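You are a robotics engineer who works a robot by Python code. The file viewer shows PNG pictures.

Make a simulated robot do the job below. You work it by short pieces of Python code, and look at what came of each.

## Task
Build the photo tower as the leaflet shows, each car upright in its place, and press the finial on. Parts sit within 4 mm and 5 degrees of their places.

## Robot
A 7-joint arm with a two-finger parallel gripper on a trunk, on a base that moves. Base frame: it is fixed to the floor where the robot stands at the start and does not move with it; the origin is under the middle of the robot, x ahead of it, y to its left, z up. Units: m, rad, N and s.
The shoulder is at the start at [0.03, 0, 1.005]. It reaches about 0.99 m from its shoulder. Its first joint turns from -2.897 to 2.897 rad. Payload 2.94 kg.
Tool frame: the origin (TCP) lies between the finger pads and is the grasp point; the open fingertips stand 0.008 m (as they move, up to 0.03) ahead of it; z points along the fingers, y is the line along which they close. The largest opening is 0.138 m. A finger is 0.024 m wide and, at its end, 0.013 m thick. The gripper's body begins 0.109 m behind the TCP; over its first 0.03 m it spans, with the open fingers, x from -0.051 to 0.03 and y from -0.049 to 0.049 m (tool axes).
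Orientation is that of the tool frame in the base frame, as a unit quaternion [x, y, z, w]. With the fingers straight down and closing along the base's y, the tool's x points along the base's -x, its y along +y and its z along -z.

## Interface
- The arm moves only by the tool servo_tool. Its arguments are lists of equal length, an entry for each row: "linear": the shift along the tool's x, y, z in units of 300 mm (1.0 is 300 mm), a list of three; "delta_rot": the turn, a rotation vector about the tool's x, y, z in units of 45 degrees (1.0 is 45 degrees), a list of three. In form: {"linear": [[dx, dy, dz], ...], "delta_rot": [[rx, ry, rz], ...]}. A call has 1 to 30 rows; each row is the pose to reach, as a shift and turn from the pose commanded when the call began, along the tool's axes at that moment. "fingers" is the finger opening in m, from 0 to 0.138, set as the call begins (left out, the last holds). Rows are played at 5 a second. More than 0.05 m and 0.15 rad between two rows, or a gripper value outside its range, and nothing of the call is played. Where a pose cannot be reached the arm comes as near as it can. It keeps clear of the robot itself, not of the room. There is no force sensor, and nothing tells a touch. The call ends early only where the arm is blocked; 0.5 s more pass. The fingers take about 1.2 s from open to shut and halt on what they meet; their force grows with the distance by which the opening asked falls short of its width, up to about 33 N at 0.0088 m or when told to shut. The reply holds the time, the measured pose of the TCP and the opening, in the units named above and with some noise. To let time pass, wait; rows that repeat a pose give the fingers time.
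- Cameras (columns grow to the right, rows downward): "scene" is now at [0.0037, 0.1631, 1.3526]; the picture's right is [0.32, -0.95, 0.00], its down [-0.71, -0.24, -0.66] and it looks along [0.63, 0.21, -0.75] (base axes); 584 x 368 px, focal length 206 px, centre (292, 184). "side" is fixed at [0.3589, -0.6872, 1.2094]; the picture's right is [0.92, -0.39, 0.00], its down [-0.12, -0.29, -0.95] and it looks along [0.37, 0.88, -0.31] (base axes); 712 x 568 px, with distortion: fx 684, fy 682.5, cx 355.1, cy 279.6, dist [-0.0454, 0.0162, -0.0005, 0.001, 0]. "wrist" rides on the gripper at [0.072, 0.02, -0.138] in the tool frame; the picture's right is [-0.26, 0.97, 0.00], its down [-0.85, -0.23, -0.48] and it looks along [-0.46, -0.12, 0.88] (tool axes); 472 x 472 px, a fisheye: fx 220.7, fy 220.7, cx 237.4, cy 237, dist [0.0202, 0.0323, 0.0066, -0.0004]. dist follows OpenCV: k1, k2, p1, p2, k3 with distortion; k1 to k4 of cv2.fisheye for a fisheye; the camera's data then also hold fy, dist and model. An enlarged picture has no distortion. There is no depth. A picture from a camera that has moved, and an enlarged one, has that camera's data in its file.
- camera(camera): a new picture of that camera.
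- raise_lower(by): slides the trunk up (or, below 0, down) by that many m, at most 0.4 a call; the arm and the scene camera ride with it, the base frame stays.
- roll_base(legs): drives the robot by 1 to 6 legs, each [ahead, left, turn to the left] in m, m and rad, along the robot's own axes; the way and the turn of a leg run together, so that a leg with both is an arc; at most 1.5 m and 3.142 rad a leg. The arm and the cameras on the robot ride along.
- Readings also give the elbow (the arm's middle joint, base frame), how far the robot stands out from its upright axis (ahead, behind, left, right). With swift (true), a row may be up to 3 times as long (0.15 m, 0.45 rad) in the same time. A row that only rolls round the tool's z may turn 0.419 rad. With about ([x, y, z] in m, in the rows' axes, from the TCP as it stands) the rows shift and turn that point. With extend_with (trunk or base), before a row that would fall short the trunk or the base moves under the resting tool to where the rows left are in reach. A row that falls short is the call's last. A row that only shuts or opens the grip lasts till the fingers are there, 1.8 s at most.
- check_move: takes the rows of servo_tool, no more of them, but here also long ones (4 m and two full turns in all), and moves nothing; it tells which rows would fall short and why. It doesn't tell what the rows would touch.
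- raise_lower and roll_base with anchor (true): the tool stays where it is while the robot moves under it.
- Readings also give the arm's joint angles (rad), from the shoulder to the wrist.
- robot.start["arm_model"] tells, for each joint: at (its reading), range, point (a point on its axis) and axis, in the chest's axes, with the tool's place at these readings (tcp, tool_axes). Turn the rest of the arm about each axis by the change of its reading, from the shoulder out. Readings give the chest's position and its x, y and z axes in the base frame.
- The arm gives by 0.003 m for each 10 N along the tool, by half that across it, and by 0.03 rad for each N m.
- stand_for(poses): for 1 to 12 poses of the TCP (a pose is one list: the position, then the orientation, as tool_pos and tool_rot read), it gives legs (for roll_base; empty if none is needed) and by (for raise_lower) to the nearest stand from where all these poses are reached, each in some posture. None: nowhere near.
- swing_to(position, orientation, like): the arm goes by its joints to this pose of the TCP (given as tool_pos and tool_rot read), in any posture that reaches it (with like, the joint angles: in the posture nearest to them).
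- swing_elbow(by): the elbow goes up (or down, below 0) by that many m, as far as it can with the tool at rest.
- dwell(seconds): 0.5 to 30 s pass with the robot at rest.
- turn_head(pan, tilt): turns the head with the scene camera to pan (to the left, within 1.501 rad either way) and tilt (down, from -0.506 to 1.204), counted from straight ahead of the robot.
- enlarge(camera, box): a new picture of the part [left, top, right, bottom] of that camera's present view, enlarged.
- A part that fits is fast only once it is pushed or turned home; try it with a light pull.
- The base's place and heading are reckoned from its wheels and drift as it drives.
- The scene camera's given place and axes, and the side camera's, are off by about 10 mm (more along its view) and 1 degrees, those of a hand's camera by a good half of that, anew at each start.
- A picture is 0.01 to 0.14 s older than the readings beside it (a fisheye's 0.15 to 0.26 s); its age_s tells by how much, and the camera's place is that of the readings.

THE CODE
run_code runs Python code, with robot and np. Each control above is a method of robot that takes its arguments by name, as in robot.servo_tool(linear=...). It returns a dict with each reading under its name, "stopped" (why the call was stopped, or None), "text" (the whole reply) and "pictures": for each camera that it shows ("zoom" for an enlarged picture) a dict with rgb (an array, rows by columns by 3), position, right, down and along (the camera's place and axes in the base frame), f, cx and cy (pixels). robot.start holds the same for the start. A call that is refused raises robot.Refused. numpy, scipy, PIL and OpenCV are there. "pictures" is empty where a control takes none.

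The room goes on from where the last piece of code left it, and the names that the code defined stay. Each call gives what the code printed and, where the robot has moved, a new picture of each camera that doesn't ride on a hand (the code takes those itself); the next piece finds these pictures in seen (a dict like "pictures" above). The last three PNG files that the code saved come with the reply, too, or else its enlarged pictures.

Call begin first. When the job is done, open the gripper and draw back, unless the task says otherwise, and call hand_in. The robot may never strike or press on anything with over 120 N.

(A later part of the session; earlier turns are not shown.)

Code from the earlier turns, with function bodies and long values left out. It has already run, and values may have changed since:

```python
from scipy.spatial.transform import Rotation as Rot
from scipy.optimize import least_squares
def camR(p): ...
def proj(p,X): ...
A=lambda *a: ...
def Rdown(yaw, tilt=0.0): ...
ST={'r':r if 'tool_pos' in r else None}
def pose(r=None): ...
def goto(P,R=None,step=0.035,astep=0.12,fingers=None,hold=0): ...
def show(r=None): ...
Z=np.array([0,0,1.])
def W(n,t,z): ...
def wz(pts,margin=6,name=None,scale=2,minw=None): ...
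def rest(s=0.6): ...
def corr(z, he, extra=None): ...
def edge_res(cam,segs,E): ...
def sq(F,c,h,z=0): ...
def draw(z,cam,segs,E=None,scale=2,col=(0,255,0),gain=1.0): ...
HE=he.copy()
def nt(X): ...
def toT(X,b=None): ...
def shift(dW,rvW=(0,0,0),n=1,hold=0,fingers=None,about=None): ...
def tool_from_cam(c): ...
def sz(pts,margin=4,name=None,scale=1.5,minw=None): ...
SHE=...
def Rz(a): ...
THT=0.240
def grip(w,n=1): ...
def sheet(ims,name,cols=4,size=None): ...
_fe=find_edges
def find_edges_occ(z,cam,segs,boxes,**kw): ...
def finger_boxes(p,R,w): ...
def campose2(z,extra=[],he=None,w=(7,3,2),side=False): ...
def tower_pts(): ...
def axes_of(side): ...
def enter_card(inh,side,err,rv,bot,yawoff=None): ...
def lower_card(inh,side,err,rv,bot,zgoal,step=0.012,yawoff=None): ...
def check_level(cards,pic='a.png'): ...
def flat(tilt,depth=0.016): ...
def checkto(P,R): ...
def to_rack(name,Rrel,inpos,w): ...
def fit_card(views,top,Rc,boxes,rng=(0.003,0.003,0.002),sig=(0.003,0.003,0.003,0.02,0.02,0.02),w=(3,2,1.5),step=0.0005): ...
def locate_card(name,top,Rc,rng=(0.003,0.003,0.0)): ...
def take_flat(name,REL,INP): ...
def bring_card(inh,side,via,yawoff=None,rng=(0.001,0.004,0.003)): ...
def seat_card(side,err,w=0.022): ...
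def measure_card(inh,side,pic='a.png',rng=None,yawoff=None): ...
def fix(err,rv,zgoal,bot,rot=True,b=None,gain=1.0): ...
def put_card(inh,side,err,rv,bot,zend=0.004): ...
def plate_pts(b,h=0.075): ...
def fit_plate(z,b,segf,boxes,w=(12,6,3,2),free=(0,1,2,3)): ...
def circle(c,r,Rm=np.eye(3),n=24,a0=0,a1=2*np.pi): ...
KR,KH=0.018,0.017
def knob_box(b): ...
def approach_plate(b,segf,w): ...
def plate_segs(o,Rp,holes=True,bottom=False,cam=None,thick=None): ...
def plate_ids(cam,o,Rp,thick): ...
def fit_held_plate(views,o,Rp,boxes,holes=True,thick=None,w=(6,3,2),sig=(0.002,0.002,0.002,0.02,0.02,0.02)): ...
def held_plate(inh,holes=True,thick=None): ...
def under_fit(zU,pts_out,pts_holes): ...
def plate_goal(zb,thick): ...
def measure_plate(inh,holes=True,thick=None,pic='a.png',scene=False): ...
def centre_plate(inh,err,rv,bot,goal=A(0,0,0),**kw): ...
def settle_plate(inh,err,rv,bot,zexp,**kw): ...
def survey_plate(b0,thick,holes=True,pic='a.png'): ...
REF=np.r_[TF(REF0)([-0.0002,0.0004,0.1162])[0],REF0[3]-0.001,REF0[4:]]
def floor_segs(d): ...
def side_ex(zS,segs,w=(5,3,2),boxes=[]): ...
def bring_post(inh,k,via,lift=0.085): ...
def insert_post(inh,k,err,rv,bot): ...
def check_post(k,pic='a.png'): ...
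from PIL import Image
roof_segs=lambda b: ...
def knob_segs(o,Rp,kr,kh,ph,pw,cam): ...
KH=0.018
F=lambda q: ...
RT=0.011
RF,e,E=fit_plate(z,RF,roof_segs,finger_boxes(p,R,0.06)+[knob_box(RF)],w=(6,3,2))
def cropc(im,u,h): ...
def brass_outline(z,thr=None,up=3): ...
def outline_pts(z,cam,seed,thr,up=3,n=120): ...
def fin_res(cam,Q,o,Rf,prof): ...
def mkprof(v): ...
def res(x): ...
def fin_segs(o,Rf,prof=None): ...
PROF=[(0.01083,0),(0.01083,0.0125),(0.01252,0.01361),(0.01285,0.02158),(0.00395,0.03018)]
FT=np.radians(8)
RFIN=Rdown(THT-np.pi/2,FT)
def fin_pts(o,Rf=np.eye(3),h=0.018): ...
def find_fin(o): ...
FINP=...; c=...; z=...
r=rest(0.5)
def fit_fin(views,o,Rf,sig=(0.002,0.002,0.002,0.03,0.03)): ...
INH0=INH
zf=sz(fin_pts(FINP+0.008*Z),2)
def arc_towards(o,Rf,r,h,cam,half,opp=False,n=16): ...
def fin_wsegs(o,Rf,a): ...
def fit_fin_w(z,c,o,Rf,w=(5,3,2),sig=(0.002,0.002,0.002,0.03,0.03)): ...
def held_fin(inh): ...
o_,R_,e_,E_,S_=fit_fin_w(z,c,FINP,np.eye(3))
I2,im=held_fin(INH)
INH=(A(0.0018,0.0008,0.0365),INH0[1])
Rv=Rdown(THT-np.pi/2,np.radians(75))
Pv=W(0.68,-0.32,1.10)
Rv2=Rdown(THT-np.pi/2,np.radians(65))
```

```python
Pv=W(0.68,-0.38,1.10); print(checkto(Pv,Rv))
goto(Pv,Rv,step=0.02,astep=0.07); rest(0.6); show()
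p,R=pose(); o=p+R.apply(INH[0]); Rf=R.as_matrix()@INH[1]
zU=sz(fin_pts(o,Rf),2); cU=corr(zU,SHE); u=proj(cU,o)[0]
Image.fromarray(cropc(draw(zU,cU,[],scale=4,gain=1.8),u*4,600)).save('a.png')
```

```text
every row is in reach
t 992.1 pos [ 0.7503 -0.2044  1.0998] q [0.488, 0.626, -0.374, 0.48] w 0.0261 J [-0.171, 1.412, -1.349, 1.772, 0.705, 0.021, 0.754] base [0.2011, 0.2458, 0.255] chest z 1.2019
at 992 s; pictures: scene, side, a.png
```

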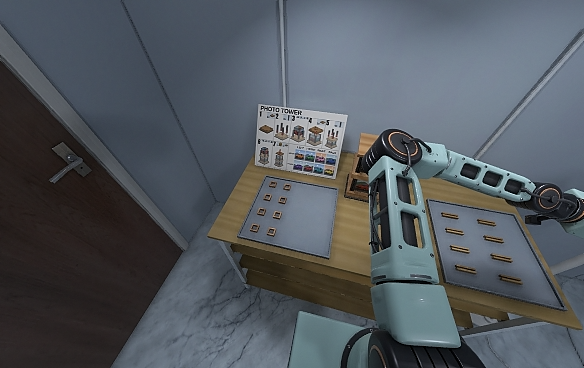

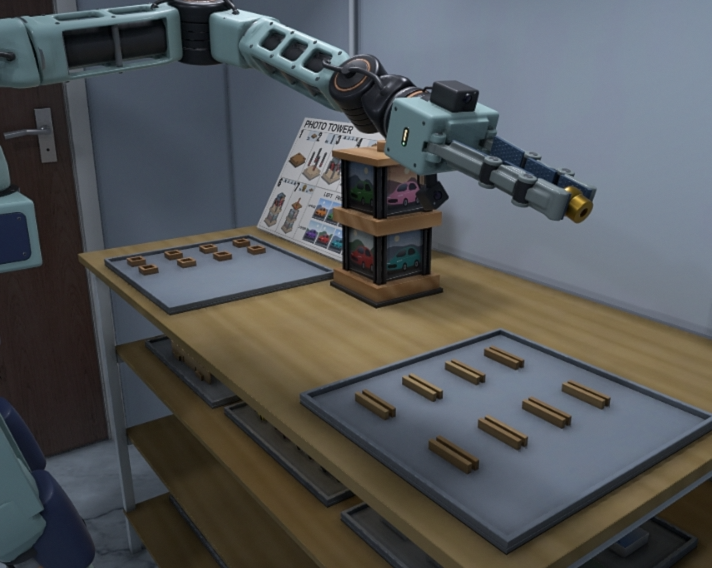

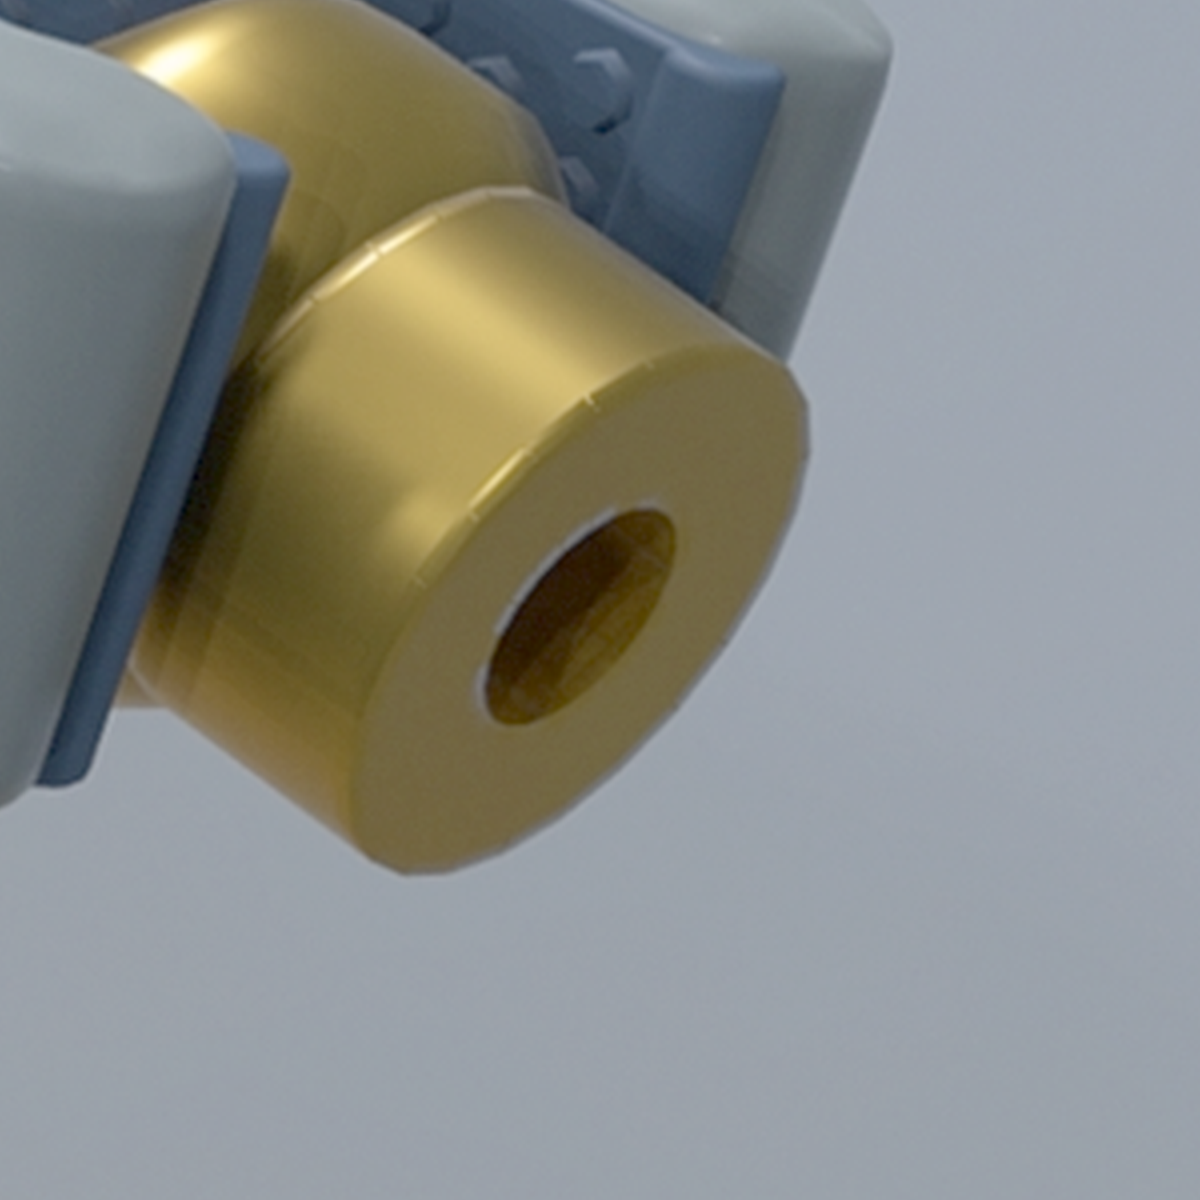

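```python
goto(W(0.68,-0.30,1.08),RFIN,step=0.02,astep=0.07)
RPIN=Rdown(THT,FT)
# tool orientation that holds the finial's axis vertical
def upright(inh,R0):
    ax=R0.apply(inh[1][:,2]); return Rot.from_rotvec(np.cross(ax,Z))*R0
RPIN=upright(INH,RPIN)
PIN=RF[:3]+0.028*Z
Pg=PIN+0.015*Z-RPIN.apply(INH[0]); print(nt(Pg))
goto(W(0.80,-0.02,1.17),RPIN,step=0.03)
print(checkto(Pg,RPIN)); print(checkto(Pg-0.04*Z,RPIN))
goto(Pg+0.02*Z,RPIN,step=0.025); goto(Pg,RPIN,step=0.008); rest(0.6); show()
I2,im=held_fin(INH)
zs=sz([RF[:3]+A(a,b,c) for a in(-.02,.02) for b in (-.02,.02) for c in (0,0.075)],2)
zw=wz(plate_pts(RF),3)
sheet([im,zw['rgb'],zs['rgb']],'a.png',3,size=600)
```

```text
[0.9469 0.1784 1.1339]
every row is in reach
every row is in reach
t 1003.3 pos [0.8772 0.4018 1.1339] q [-0.117, 0.991, 0.006, 0.068] w 0.0261 J [-0.194, 0.826, -0.487, 0.969, 0.379, 1.286, -0.187] base [0.2011, 0.2458, 0.255] chest z 1.2023
 in hand [ 2.13  0.86 35.91] turned [-3.3  5.8 -0. ] fit 0.186 94
at 1003 s; pictures: scene, side, a.png
```

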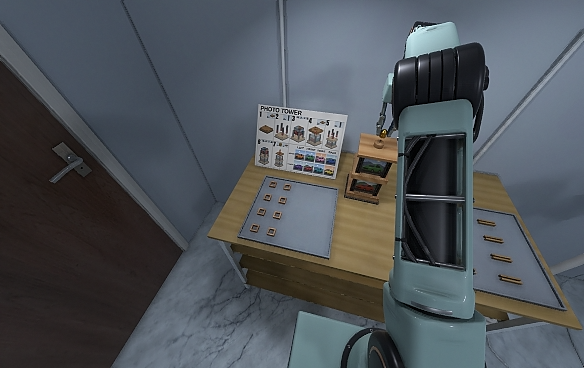

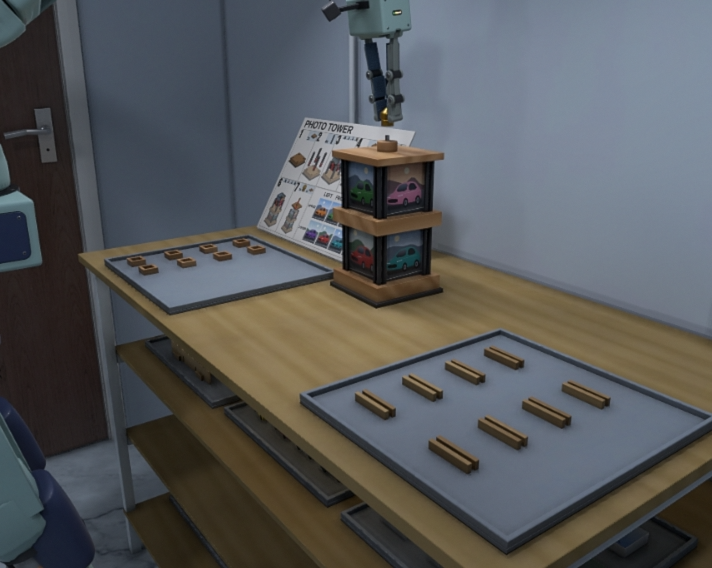

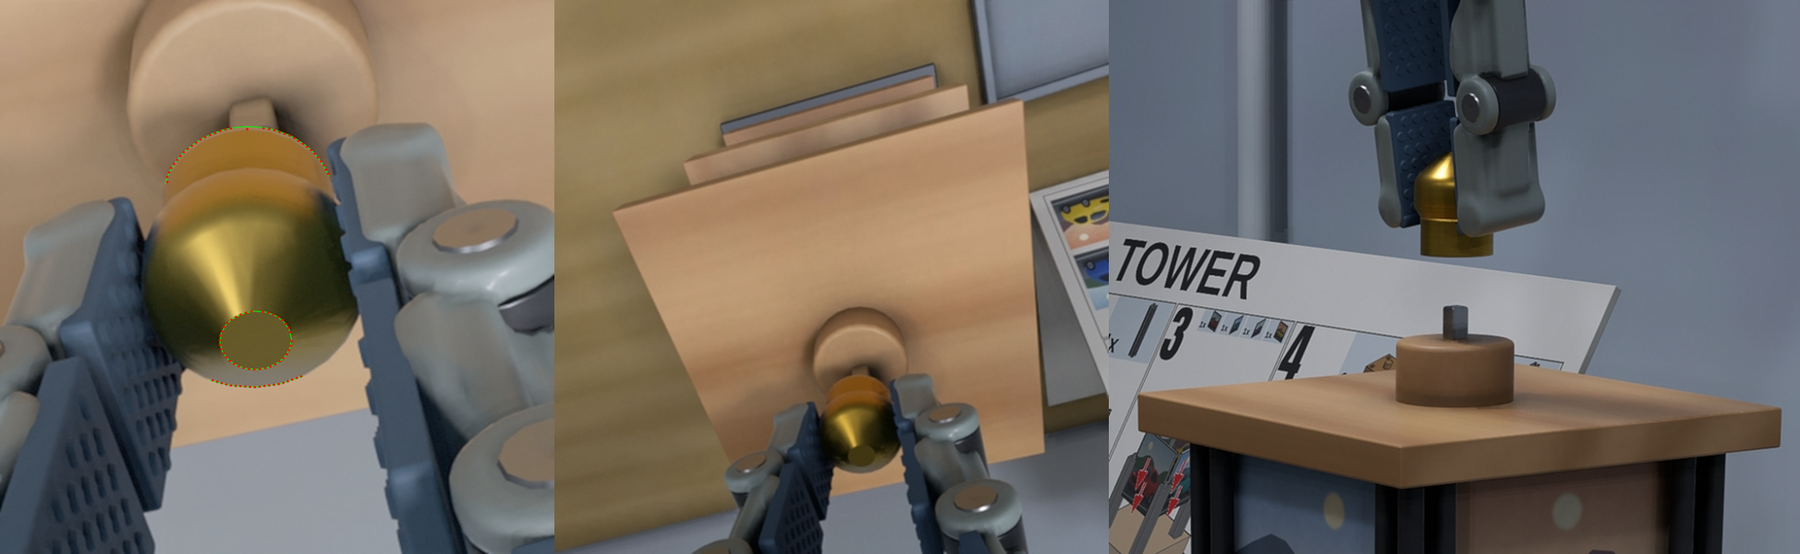

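```python
def cyl_sil(cam,o,Rf,r,h0,h1):
    c=Rf.T@(np.array(cam['position'])-o); a=np.arctan2(c[1],c[0]); da=np.arccos(r/np.hypot(c[0],c[1]))
    return [(o+Rf@A(r*np.cos(a+s*da),r*np.sin(a+s*da),h0),o+Rf@A(r*np.cos(a+s*da),r*np.sin(a+s*da),h1)) for s in (1,-1)]
def near_arc(cam,o,Rf,r,h,half,n):
    c=Rf.T@(np.array(cam['position'])-o); a=np.arctan2(c[1],c[0]); return circle(o+Rf[:,2]*h,r,Rf,n,a-half,a+half)
SX=np.zeros(6)
def measure_fin(inh,pic='a.png',verbose=True):
    global SX
    oR=RF[:3]; RR=Rz(RF[3]); p,R=pose(); o=p+R.apply(inh[0]); Rf=R.as_matrix()@inh[1]; w=ST['r']['gripper_width']
    zA=wz(plate_pts(RF),3); zB=wz(fin_pts(o,Rf)+[oR+A(a,b,0) for a in(-.02,.02) for b in (-.02,.02)],2)
    zS=sz([oR+A(a,b,c) for a in(-.02,.02) for b in (-.02,.02) for c in (0,0.06)],2)
    fb=finger_boxes(p,R,w)+[(o+Rf[:,2]*0.015,Rf,A(0.013,0.013,0.015))]
    # wrist camera from the roof's outline and the knob's foot
    ex=np.zeros(6); S1=roof_segs(RF); S2=near_arc(corr(zB,HE),oR,RR,0.018,0,1.2,16); sig=np.r_[[0.002]*3,[0.004]*3]
    for ww in (8,3,2):
        E1=find_edges_occ(zA,corr(zA,HE,ex),S1,fb+[knob_box(RF)],w=ww,K=14,thr=3,trim=0.05)
        ex=least_squares(lambda v: np.r_[edge_res(corr(zA,HE,v),S1,E1),0.3*v/sig],ex,x_scale=0.001,loss='soft_l1' if ww>3 else 'cauchy',f_scale=0.4).x
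    eA=np.median(np.abs(edge_res(corr(zA,HE,ex),S1,E1)))
    # same rigid correction for the second zoom
    cA0=corr(zA,HE); cA=corr(zA,HE,ex); dR=camR(cA)@camR(cA0).T; cB=corr(zB,HE); M=dR@camR(cB)
    cB=dict(cB); cB.update(position=cA['position']+dR@(np.array(cB['position'])-cA0['position']),right=M[:,0],down=M[:,1],along=M[:,2])
    E2=_fe(zB,cB,S2,w=4,K=2,thr=1.5,trim=0.25)
    kx=least_squares(lambda v: edge_res(cB,[(a+RR@[v[0],v[1],0],b+RR@[v[0],v[1],0]) for a,b in S2],E2),np.zeros(2),x_scale=0.001,loss='cauchy',f_scale=0.6).x
    p,R=tool_from_cam(cB); o=p+R.apply(inh[0]); Rf=R.as_matrix()@inh[1]
    o,Rf,eB,EB,SB=fit_fin_w(zB,cB,o,Rf,w=(7,3,2),sig=(0.001,0.001,0.001,0.01,0.01))
    # side camera from the roof's edges and the knob's flanks
    c0=corr(zS,SHE); ids=plate_ids(c0,oR,RR,RT); S3=cyl_sil(c0,oR,RR,0.0179,0.002,0.015); S4=plate_segs(oR,RR,False,cam=ids,thick=RT); sx=SX.copy()
    for ww in (8,3,2):
        cS=corr(zS,SHE,sx); E3=_fe(zS,cS,S3,w=ww,K=14,thr=2,prior=ww*0.8); E4=find_edges_occ(zS,cS,S4,fb+[knob_box(RF)],w=ww,K=8,thr=3,prior=ww*0.8)
        sx=least_squares(lambda v: np.r_[2*edge_res(corr(zS,SHE,v),S3,E3),edge_res(corr(zS,SHE,v),S4,E4),0.3*v/np.r_[[0.001]*3,[0.002]*3]],sx,x_scale=0.001,loss='soft_l1',f_scale=0.5).x
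    cS=corr(zS,SHE,sx); SX=sx
    a=arc_towards(o,Rf,0,0,cB,0); get=lambda x:(o+Rf@x[:3],Rf@Rot.from_rotvec([x[3],x[4],0]).as_matrix())
    ss=lambda x: cyl_sil(cS,*get(x),0.0109+x[5],0.001,0.006)+near_arc(cS,*get(x),0.0107,0,1.0,6)
    x=np.zeros(6); sg=np.array([0.002,0.002,0.002,0.015,0.015,0.0003])
    for ww in (6,3,2):
        E5=_fe(zS,cS,ss(x),w=ww,K=6,thr=3,prior=ww)
        x=least_squares(lambda v: np.r_[edge_res(cB,fin_wsegs(*get(v),a),EB)*0.5,edge_res(cS,ss(v),E5),0.3*v/sg],x,x_scale=0.001,loss='soft_l1',f_scale=0.4).x
    o2,R2=get(x); eS=np.median(np.abs(edge_res(cS,ss(x),E5))); eB2=np.median(np.abs(edge_res(cB,fin_wsegs(o2,R2,a),EB)))
    err=RR.T@(o2-oR)-A(0,0,KH); rv=RR.T@np.cross(Z,R2[:,2]); inh2=(R.inv().apply(o2-p),R.as_matrix().T@R2)
    if verbose: print(' foot mm',np.round(err*1000,2),'tilt',np.round(rv[:2]*1000,1),'| knob',np.round(kx*1000,2),'in hand',np.round(inh2[0]*1000,2),'fit',np.round([eA,eB2,eS],2),'tcp z',round(p[2]*1000,1))
    if pic:
        im=draw(zS,cS,ss(x)+S3+S4+sq(lambda q: oR+np.atleast_2d(q)@RR.T,[0,0],0.003,0.028),E5+E3,scale=4,gain=1.4)
        sheet([draw(zB,cB,fin_wsegs(o2,R2,a)+S2,EB+E2,gain=1.3),cropc(im,proj(cS,oR+0.028*Z)[0]*4,472)],pic,2)
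    return inh2,err,rv,o2
for i in range(3): INH,err,rv,bot=measure_fin(INH)
```

```text
foot mm [-0.8  -1.32 25.91] tilt [-5.8  8.9] | knob [ 0.14 -0.07] in hand [ 1.81  0.8  36.49] fit [0.07 0.37 0.07] tcp z 1134.8
 foot mm [-0.81 -1.31 25.91] tilt [-5.9  8.5] | knob [ 0.14 -0.07] in hand [ 1.81  0.8  36.49] fit [0.07 0.41 0.1 ] tcp z 1134.8
 foot mm [-0.81 -1.32 25.91] tilt [-5.5  8.6] | knob [ 0.14 -0.08] in hand [ 1.82  0.8  36.48] fit [0.06 0.4  0.1 ] tcp z 1134.8
at 1003 s; pictures: a.png
```

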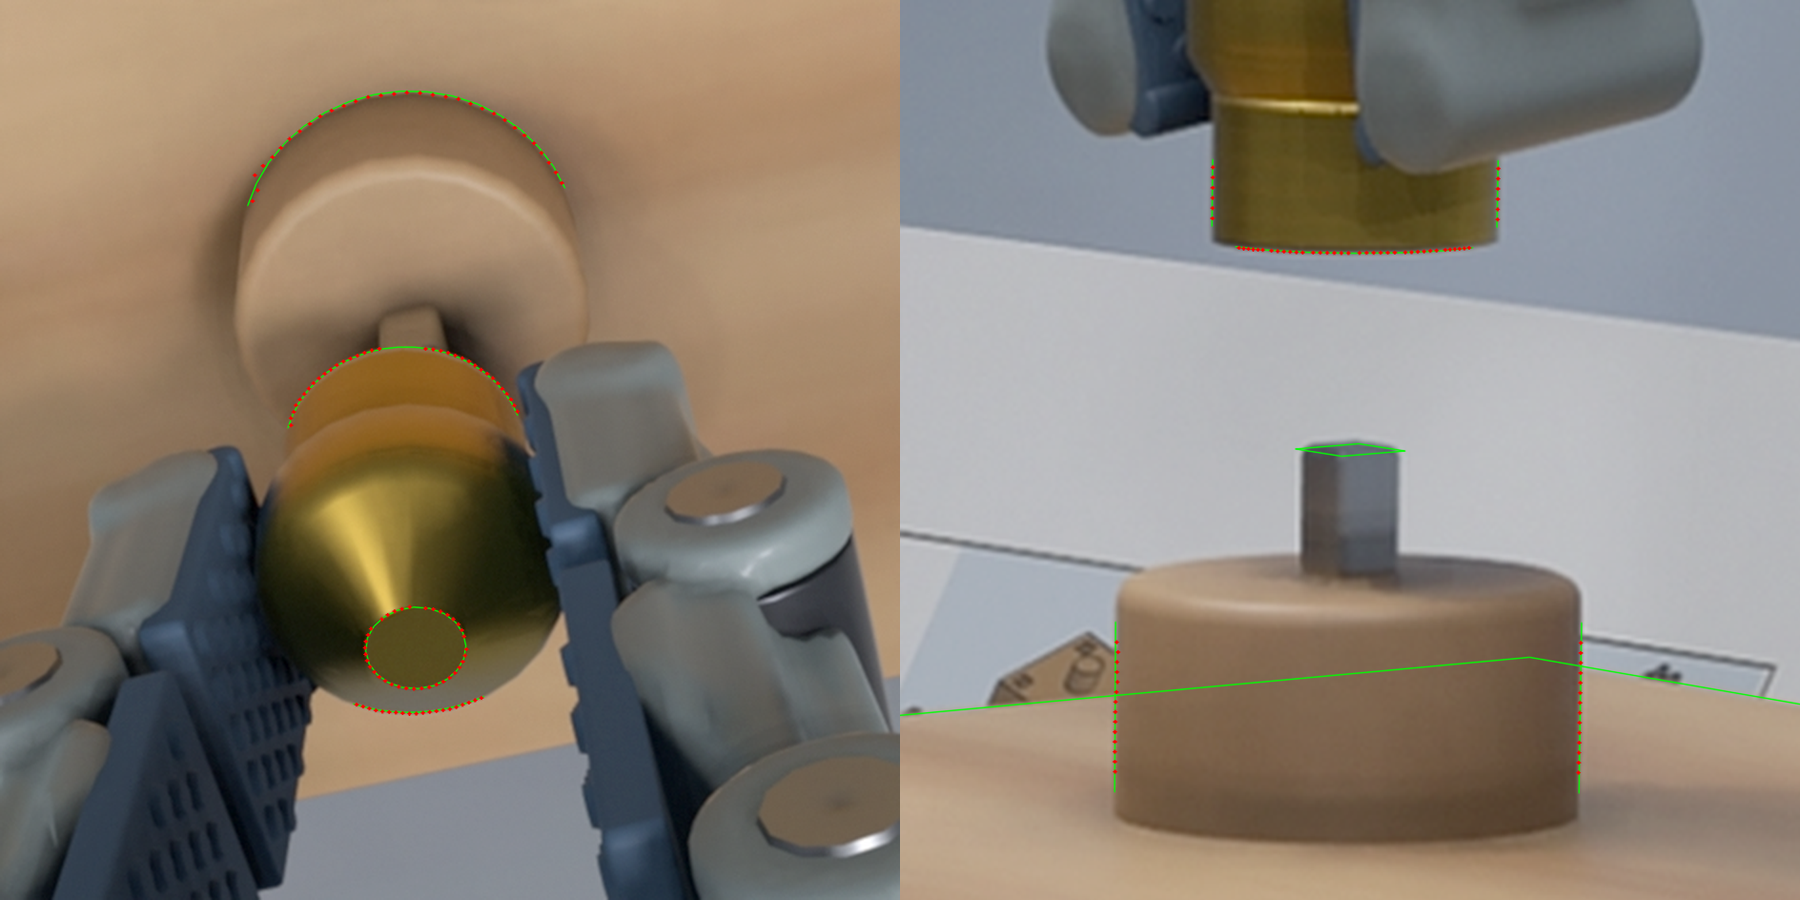

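```python
def fixf(err,rv,zgoal,bot,rot):
    Rb=Rot.from_euler('z',RF[3]); d=A(0,0,zgoal)-err
    if np.linalg.norm(d[:2])<0.002: d[:2]*=0.75
    d=Rb.apply(d); r=-Rb.apply(rv) if rot else np.zeros(3); p,_=pose(); d2=d-np.cross(r,bot-p)
    shift(d2,r,n=max(1,int(np.linalg.norm(d2)/0.003))); rest(0.5)
fixf(err,rv,0.015,bot,True); INH,err,rv,bot=measure_fin(INH,pic=None)
for i in range(10):
    if np.hypot(*err[:2])<0.0004*(1 if i<6 else 1.4) and 0.0107<err[2]<0.0132 and np.abs(rv).max()<0.012: break
    fixf(err,rv,0.012 if i%2==0 else 0.0128,bot,np.abs(rv).max()>0.008); INH,err,rv,bot=measure_fin(INH,pic=None)
INH,err,rv,bot=measure_fin(INH)
```

```text
foot mm [ 0.75 -0.55 15.76] tilt [2.6 1.4] | knob [ 0.18 -0.03] in hand [ 1.85  0.74 36.54] fit [0.07 0.34 0.05] tcp z 1124.7
 foot mm [ 0.31 -0.3  11.47] tilt [3.  1.8] | knob [ 0.19 -0.02] in hand [ 1.83  0.76 36.56] fit [0.05 0.39 0.14] tcp z 1120.4
 foot mm [ 0.28 -0.36 12.29] tilt [1.  1.3] | knob [ 0.14 -0.02] in hand [ 1.82  0.7  36.55] fit [0.05 0.34 0.09] tcp z 1121.3
 foot mm [ 0.28 -0.35 12.25] tilt [0.5 1.8] | knob [ 0.14 -0.02] in hand [ 1.81  0.69 36.56] fit [0.06 0.36 0.11] tcp z 1121.2
 foot mm [ 0.05  0.66 12.05] tilt [0.2 1.5] | knob [ 0.17 -0.03] in hand [ 1.85  0.68 36.59] fit [0.08 0.32 0.19] tcp z 1121.1
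 foot mm [ 0.46 -0.27 11.74] tilt [2.  1.7] | knob [0.16 0.01] in hand [ 1.78  0.72 36.64] fit [0.07 0.42 0.28] tcp z 1120.8
 foot mm [-0.38 -0.61 13.59] tilt [1.4 2.4] | knob [ 0.18 -0.01] in hand [ 1.77  0.7  36.71] fit [0.06 0.46 0.07] tcp z 1122.7
 foot mm [-0.75  0.37 12.34] tilt [0.3 0.4] | knob [ 0.17 -0.07] in hand [ 1.87  0.69 36.53] fit [0.06 0.3  0.12] tcp z 1121.3
 foot mm [-0.59  0.38 13.16] tilt [1.5 1.1] | knob [ 0.16 -0.  ] in hand [ 1.8   0.7  36.58] fit [0.05 0.38 0.05] tcp z 1122.2
 foot mm [ 0.37  0.7  11.92] tilt [0.9 0.2] | knob [ 0.15 -0.01] in hand [ 1.88  0.69 36.53] fit [0.08 0.27 0.25] tcp z 1120.9
 foot mm [-0.18 -0.62 12.75] tilt [1.8 1.6] | knob [ 0.16 -0.02] in hand [ 1.79  0.7  36.64] fit [0.06 0.42 0.04] tcp z 1121.8
 foot mm [-0.17 -0.61 12.74] tilt [1.6 1.6] | knob [ 0.16 -0.01] in hand [ 1.78  0.7  36.64] fit [0.06 0.42 0.04] tcp z 1121.8
at 1014 s; pictures: scene, side, a.png
```

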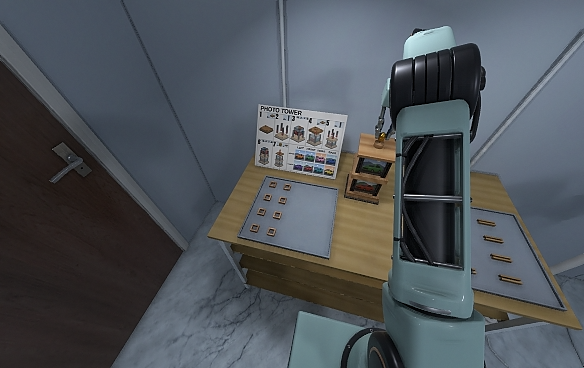

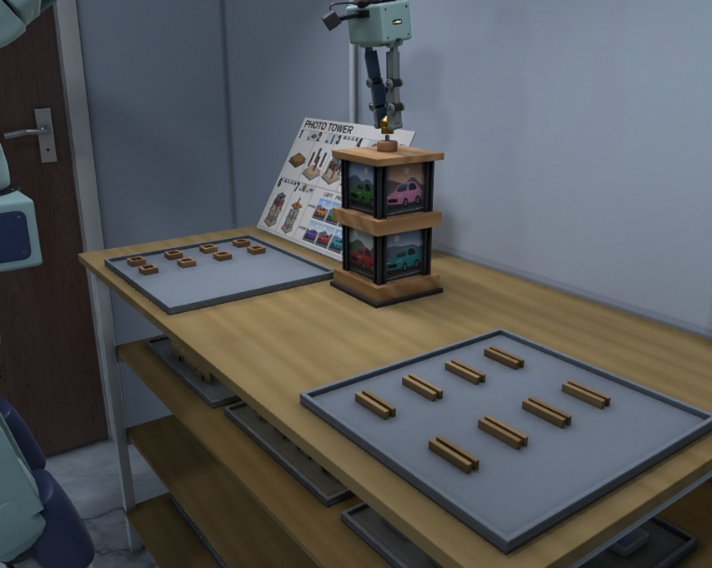

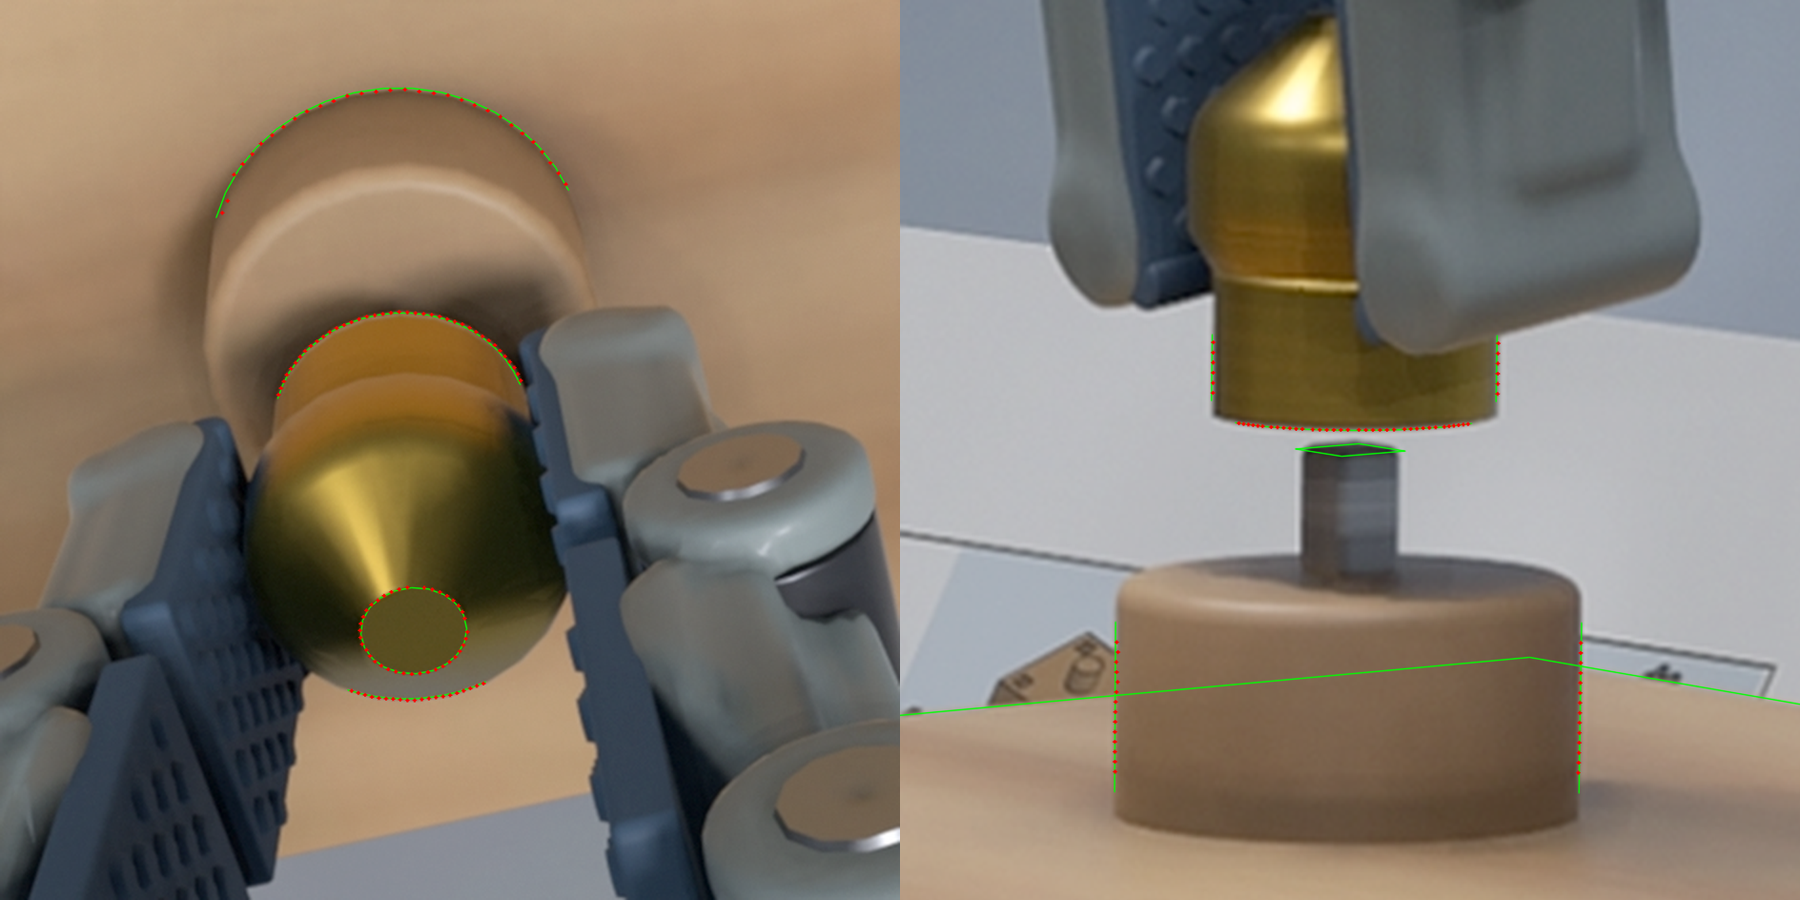

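```python
Rb=Rot.from_euler('z',RF[3]); CMD=err[2]
for i in range(6):
    z0=err[2]; lat=-0.55*err[:2]; dz=0.002
    r=shift(Rb.apply([lat[0],lat[1],-dz]),n=3); CMD-=dz; rest(0.5)
    INH,err,rv,bot=measure_fin(INH); print('   commanded',round(CMD*1000,1),r.get('stopped'))
    if err[2]-CMD>0.0022 or np.abs(rv).max()>0.03 or err[2]<0.003: break
show()
```

```text
foot mm [ 0.56 -0.44 10.55] tilt [1.3 1.5] | knob [0.18 0.01] in hand [ 1.81  0.71 36.55] fit [0.08 0.36 0.06] tcp z 1119.5
   commanded 10.7 None
 foot mm [-0.47 -0.69  7.99] tilt [1.9 1.7] | knob [ 0.16 -0.03] in hand [ 1.81  0.72 36.56] fit [0.07 0.37 0.06] tcp z 1117.0
   commanded 8.7 None
 foot mm [-0.38 -0.63  6.77] tilt [1.5 1.4] | knob [ 0.2 -0. ] in hand [ 1.8   0.74 36.55] fit [0.06 0.44 0.09] tcp z 1115.7
   commanded 6.7 None
 foot mm [0.12 0.1  4.18] tilt [ 0.2 -0.2] | knob [ 0.16 -0.04] in hand [ 1.8   0.69 36.61] fit [0.05 0.38 0.14] tcp z 1113.2
   commanded 4.7 None
 foot mm [0.37 0.06 2.63] tilt [ 2.5 -0.5] | knob [ 0.19 -0.02] in hand [ 1.75  0.76 36.57] fit [0.06 0.37 0.13] tcp z 1111.6
   commanded 2.7 None
t 1021.2 pos [0.8786 0.4035 1.1096] q [-0.116, 0.991, 0.012, 0.07] w 0.0261 J [-0.206, 0.838, -0.497, 1.021, 0.41, 1.225, -0.208] base [0.2011, 0.2458, 0.255] chest z 1.2026
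at 1021 s; pictures: scene, side, a.png
```

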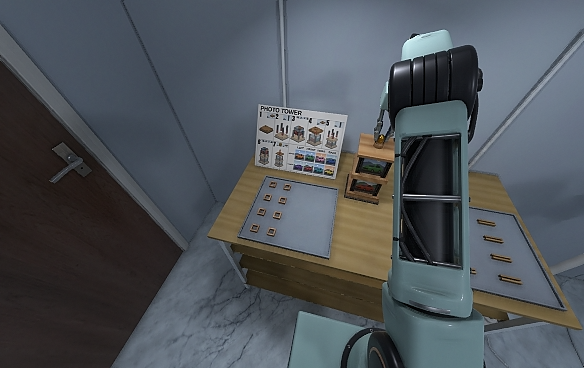

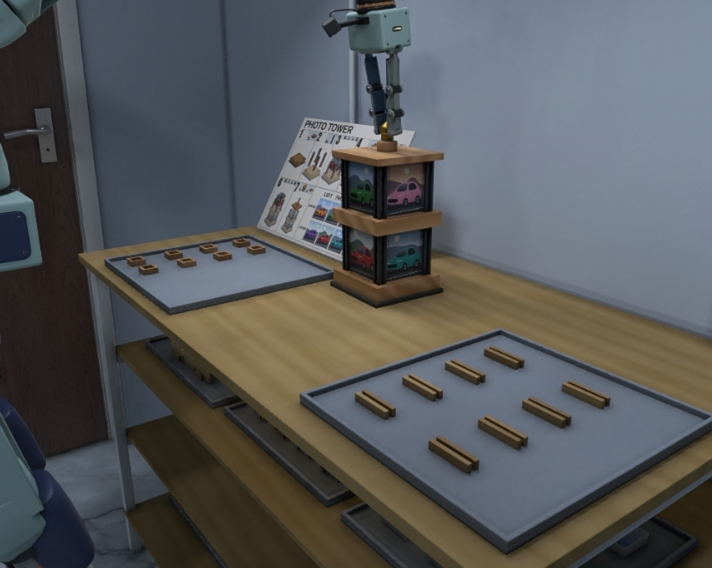

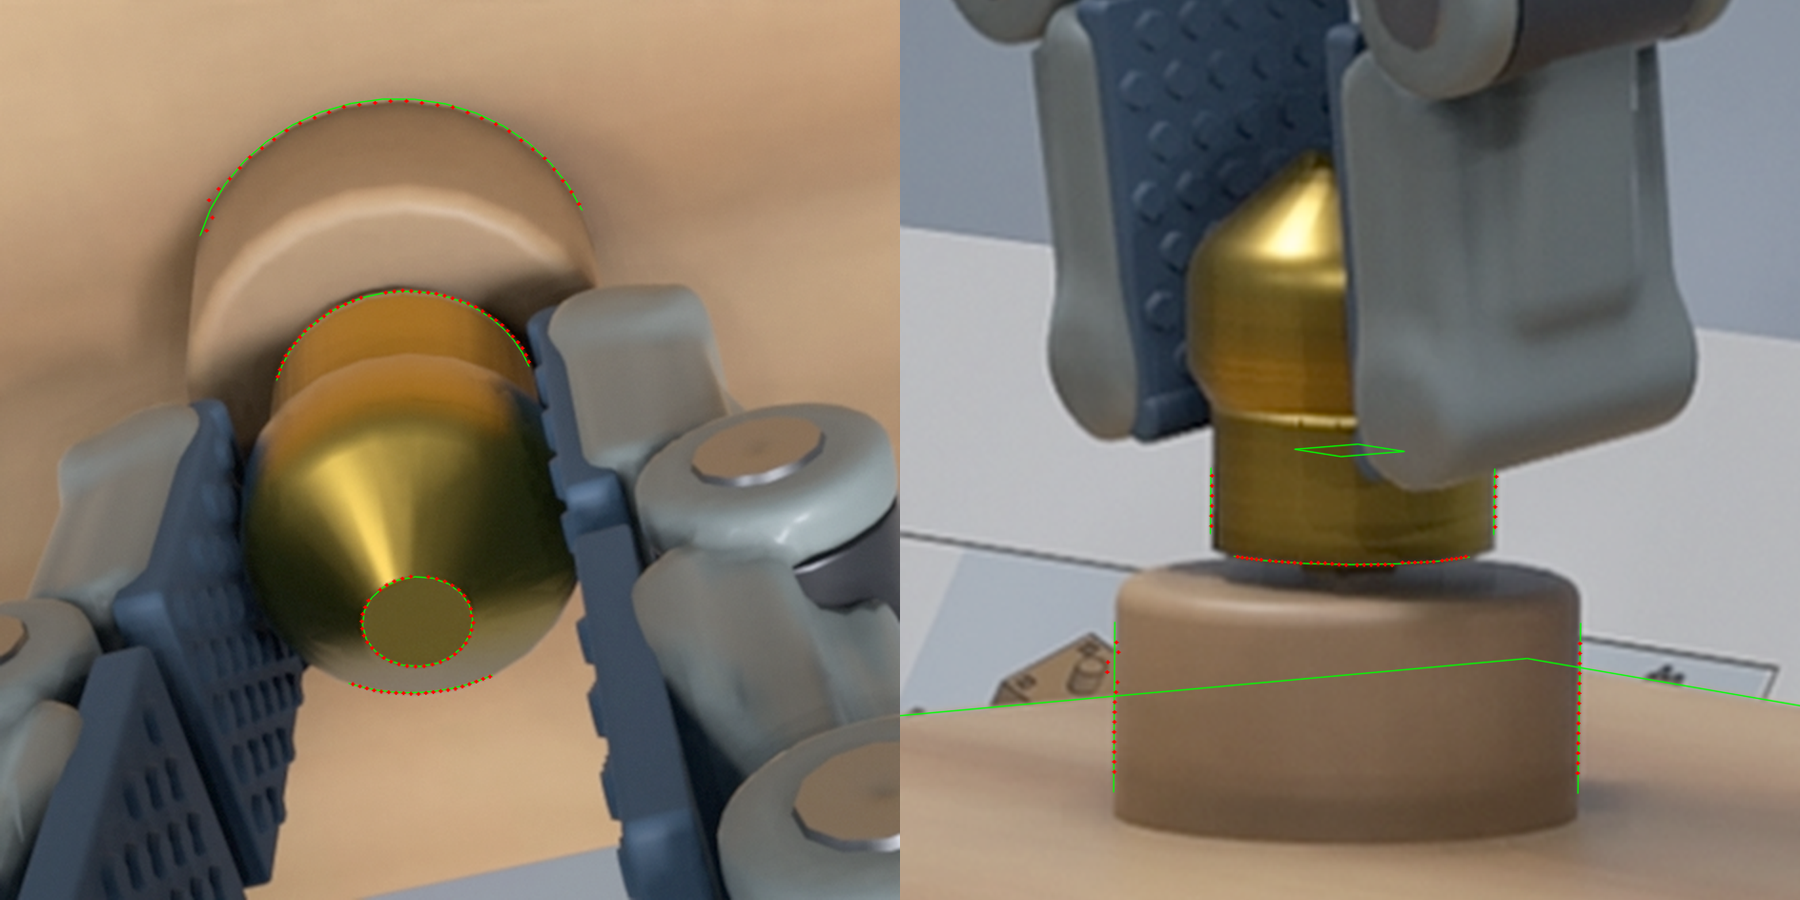

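```python
for i in range(5):
    r=shift(A(0,0,-0.0018),n=3); CMD-=0.0018; rest(0.5)
    INH,err,rv,bot=measure_fin(INH); print('   commanded',round(CMD*1000,1),'force about',round((err[2]-CMD)/0.0003,0),r.get('stopped'),r['gripper_width'])
    if r.get('stopped') or np.abs(rv).max()>0.03: break
show()
```

```text
foot mm [0.04 0.05 1.4 ] tilt [ 3.2 11.4] | knob [ 0.16 -0.04] in hand [ 2.11  0.75 36.54] fit [0.07 0.78 0.19] tcp z 1110.4
   commanded 0.9 force about 2.0 None 0.0261
 foot mm [0.01 0.05 0.42] tilt [2.9 2.3] | knob [ 0.16 -0.04] in hand [ 1.72  0.78 36.83] fit [0.05 0.44 0.27] tcp z 1109.6
   commanded -0.9 force about 4.0 None 0.0261
 foot mm [-0.03  0.04  0.47] tilt [1.3 0.9] | knob [ 0.15 -0.04] in hand [ 1.75  0.75 36.76] fit [0.05 0.44 0.28] tcp z 1109.6
   commanded -2.7 force about 10.0 None 0.0261
 foot mm [0.01 0.06 0.48] tilt [1.9 1.4] | knob [ 0.19 -0.01] in hand [ 1.78  0.78 36.75] fit [0.05 0.55 0.27] tcp z 1109.6
   commanded -4.5 force about 16.0 None 0.0261
 foot mm [-0.01  0.07  0.45] tilt [1.1 2.8] | knob [ 0.16 -0.02] in hand [ 1.84  0.77 36.69] fit [0.06 0.51 0.29] tcp z 1109.5
   commanded -6.3 force about 22.0 None 0.0261
t 1027.7 pos [0.876  0.4019 1.1085] q [-0.116, 0.99, 0.012, 0.075] w 0.0261 J [-0.209, 0.833, -0.496, 1.038, 0.408, 1.206, -0.211] base [0.2011, 0.2458, 0.255] chest z 1.2036
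at 1028 s; pictures: scene, side, a.png
```

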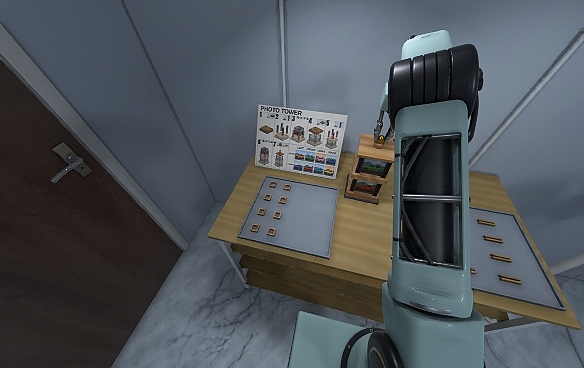

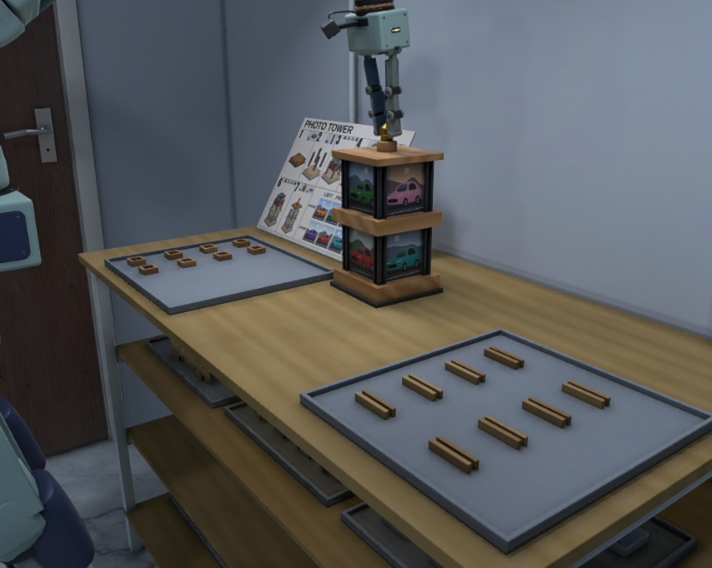

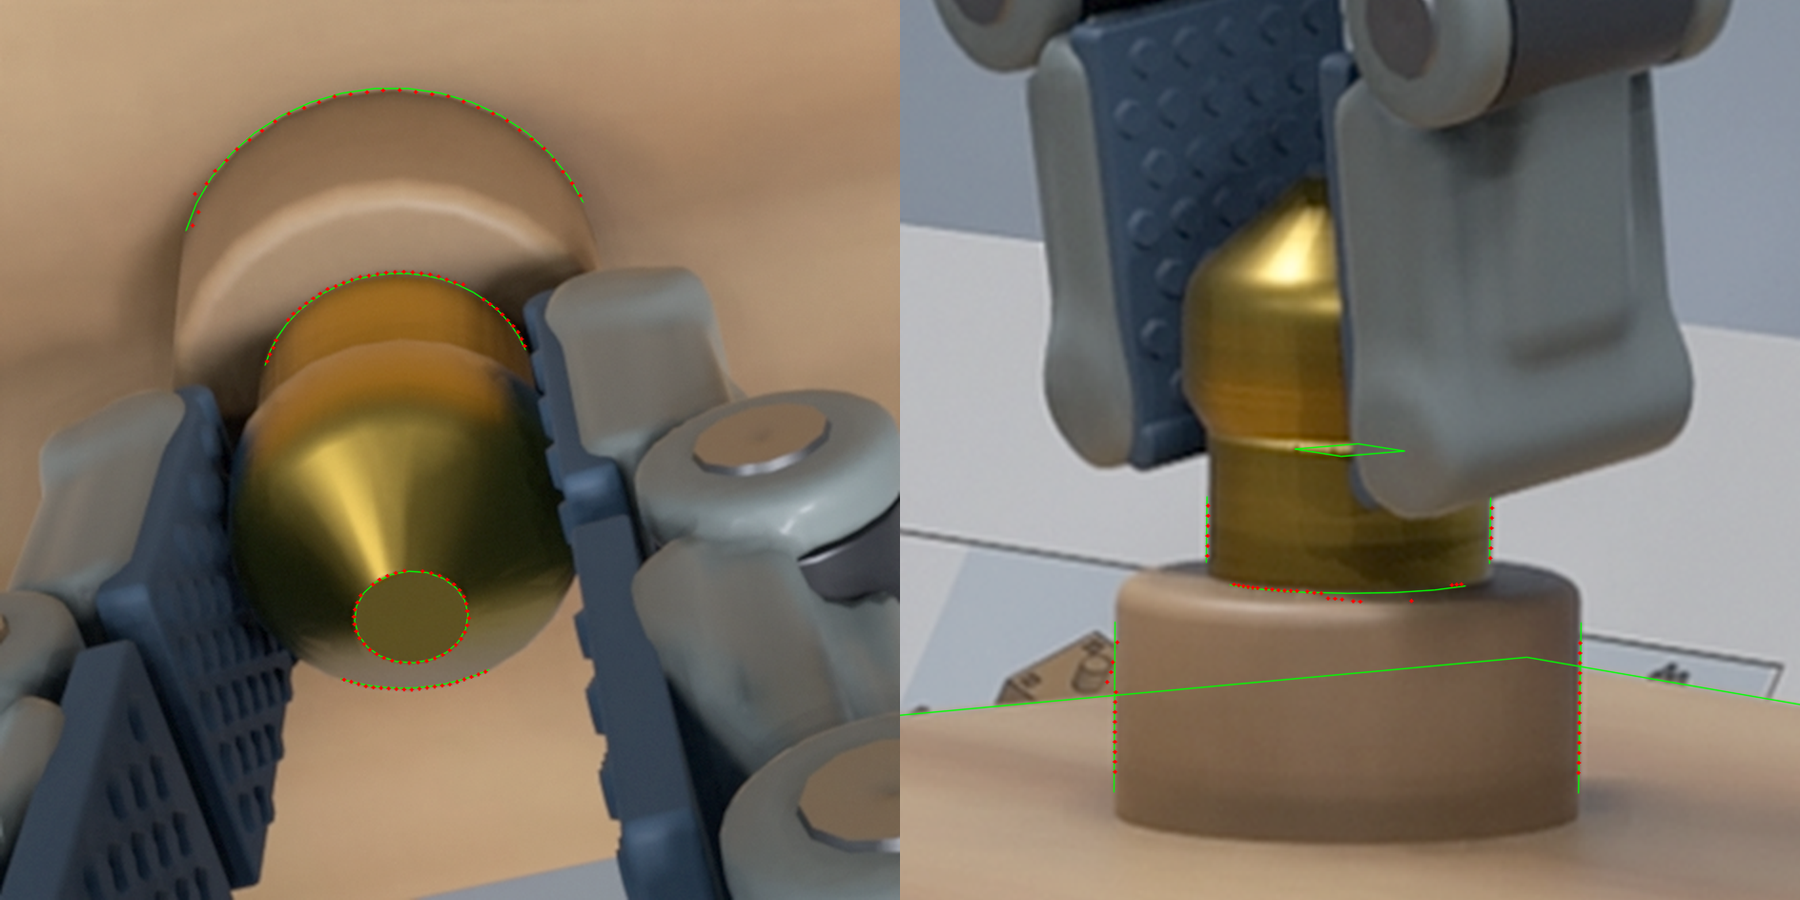

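```python
def roof_side():
    cs=list(plate_pts(RF,0.072)); zS=sz(cs+tower_pts()+[RF[:3]+0.05*Z],3); p,R=pose()
    fb=finger_boxes(p,R,ST['r']['gripper_width'])+[(RF[:3]+Z*0.025,np.eye(3),A(KR,KR,0.025))]
    o2,R2,e2,ims=fit_held_plate([(zS,corr(zS,SHE))],RF[:3].copy(),Rz(RF[3]),fb,holes=False,thick=RT,w=(10,4,2))
    print(' roof (side camera)',np.round(toT(o2,REF)*1000,2),np.round(Rot.from_matrix(Rz(REF[3]).T@R2).as_rotvec()*1000,1),round(e2,2)); return zS
z0=roof_side()
shift(A(0,0,0.006),n=6); CMD+=0.006; rest(0.5); print('cmd',CMD*1000); z1=roof_side()
shift(A(0,0,0.0025),n=4); CMD+=0.0025; rest(0.6); print('cmd',CMD*1000); z2=roof_side(); show()
zs=sz([RF[:3]+A(a,b,c) for a in(-.02,.02) for b in (-.02,.02) for c in (0,0.06)],2); cs=corr(zs,SHE,SX)
sheet([z1['rgb'],z2['rgb'],cropc(draw(zs,cs,[],scale=3,gain=1.4),proj(cs,RF[:3]+0.028*Z)[0]*3,354)],'a.png',3,size=568)
```

```text
roof (side camera) [  0.18   0.94 102.67] [ 3.  -4.   0.5] 0.18
cmd -0.25716523894433846
 roof (side camera) [  1.39   0.71 102.76] [ 3.6 -3.5  0.5] 0.19
cmd 2.242834761055662
 roof (side camera) [  0.3    0.49 103.17] [ 5.  -1.3 -0.3] 0.21
t 1031.1 pos [0.8771 0.4018 1.1099] q [-0.116, 0.991, 0.013, 0.07] w 0.0261 J [-0.206, 0.836, -0.494, 1.028, 0.407, 1.22, -0.209] base [0.2011, 0.2458, 0.255] chest z 1.2029
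at 1031 s; pictures: scene, side, a.png
```

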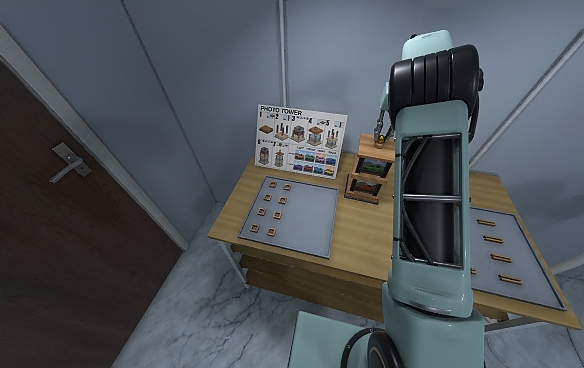

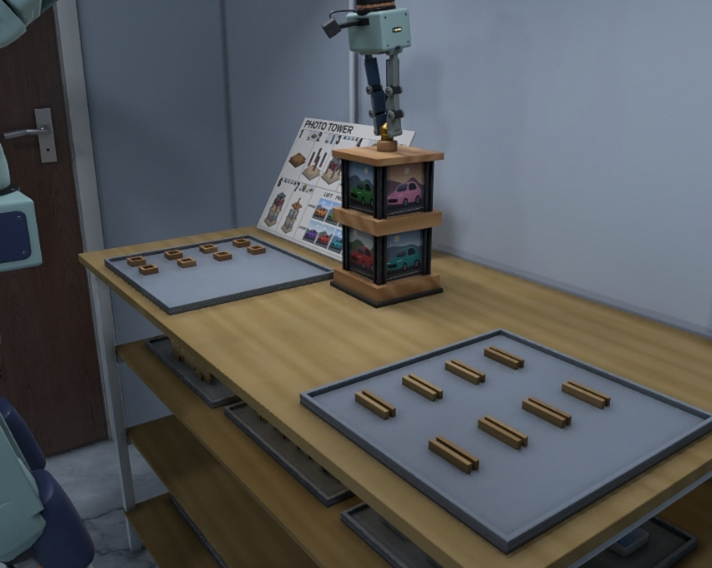

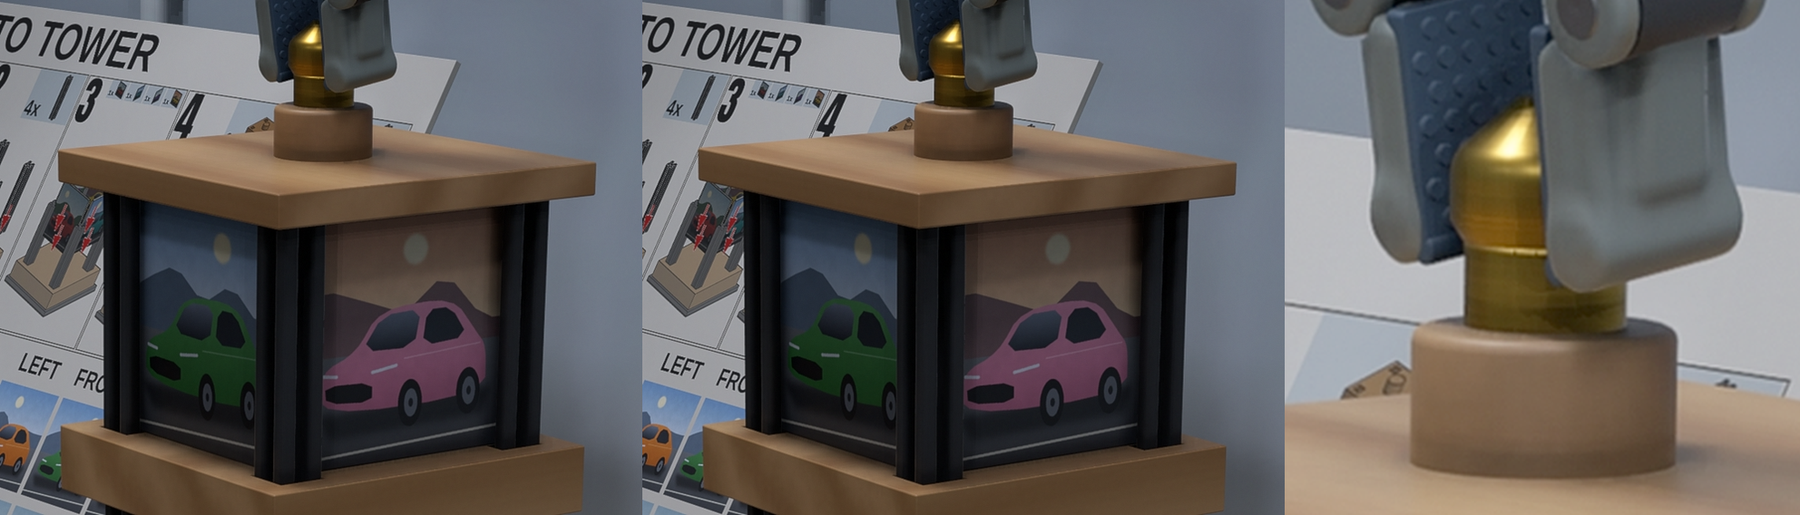

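```python
shift(A(0,0,0.0015),n=3); CMD+=0.0015; rest(0.6); print('cmd',CMD*1000); z3=roof_side(); show()
zs2=sz([RF[:3]+A(a,b,c) for a in(-.02,.02) for b in (-.02,.02) for c in (0,0.06)],2); cs2=corr(zs2,SHE,SX)
sheet([cropc(draw(zs,cs,[],scale=3,gain=1.4),proj(cs,RF[:3]+0.028*Z)[0]*3,354),cropc(draw(zs2,cs2,[],scale=3,gain=1.4),proj(cs2,RF[:3]+0.028*Z)[0]*3,354)],'a.png',2)
```

```text
cmd 3.742834761055662
 roof (side camera) [  0.9    0.52 104.73] [ 5.2 -1.7 -0.1] 0.2
t 1032.7 pos [0.8775 0.4033 1.1103] q [-0.116, 0.991, 0.013, 0.07] w 0.0261 J [-0.204, 0.836, -0.494, 1.023, 0.407, 1.223, -0.208] base [0.2011, 0.2458, 0.255] chest z 1.2029
at 1033 s; pictures: scene, side, a.png
```

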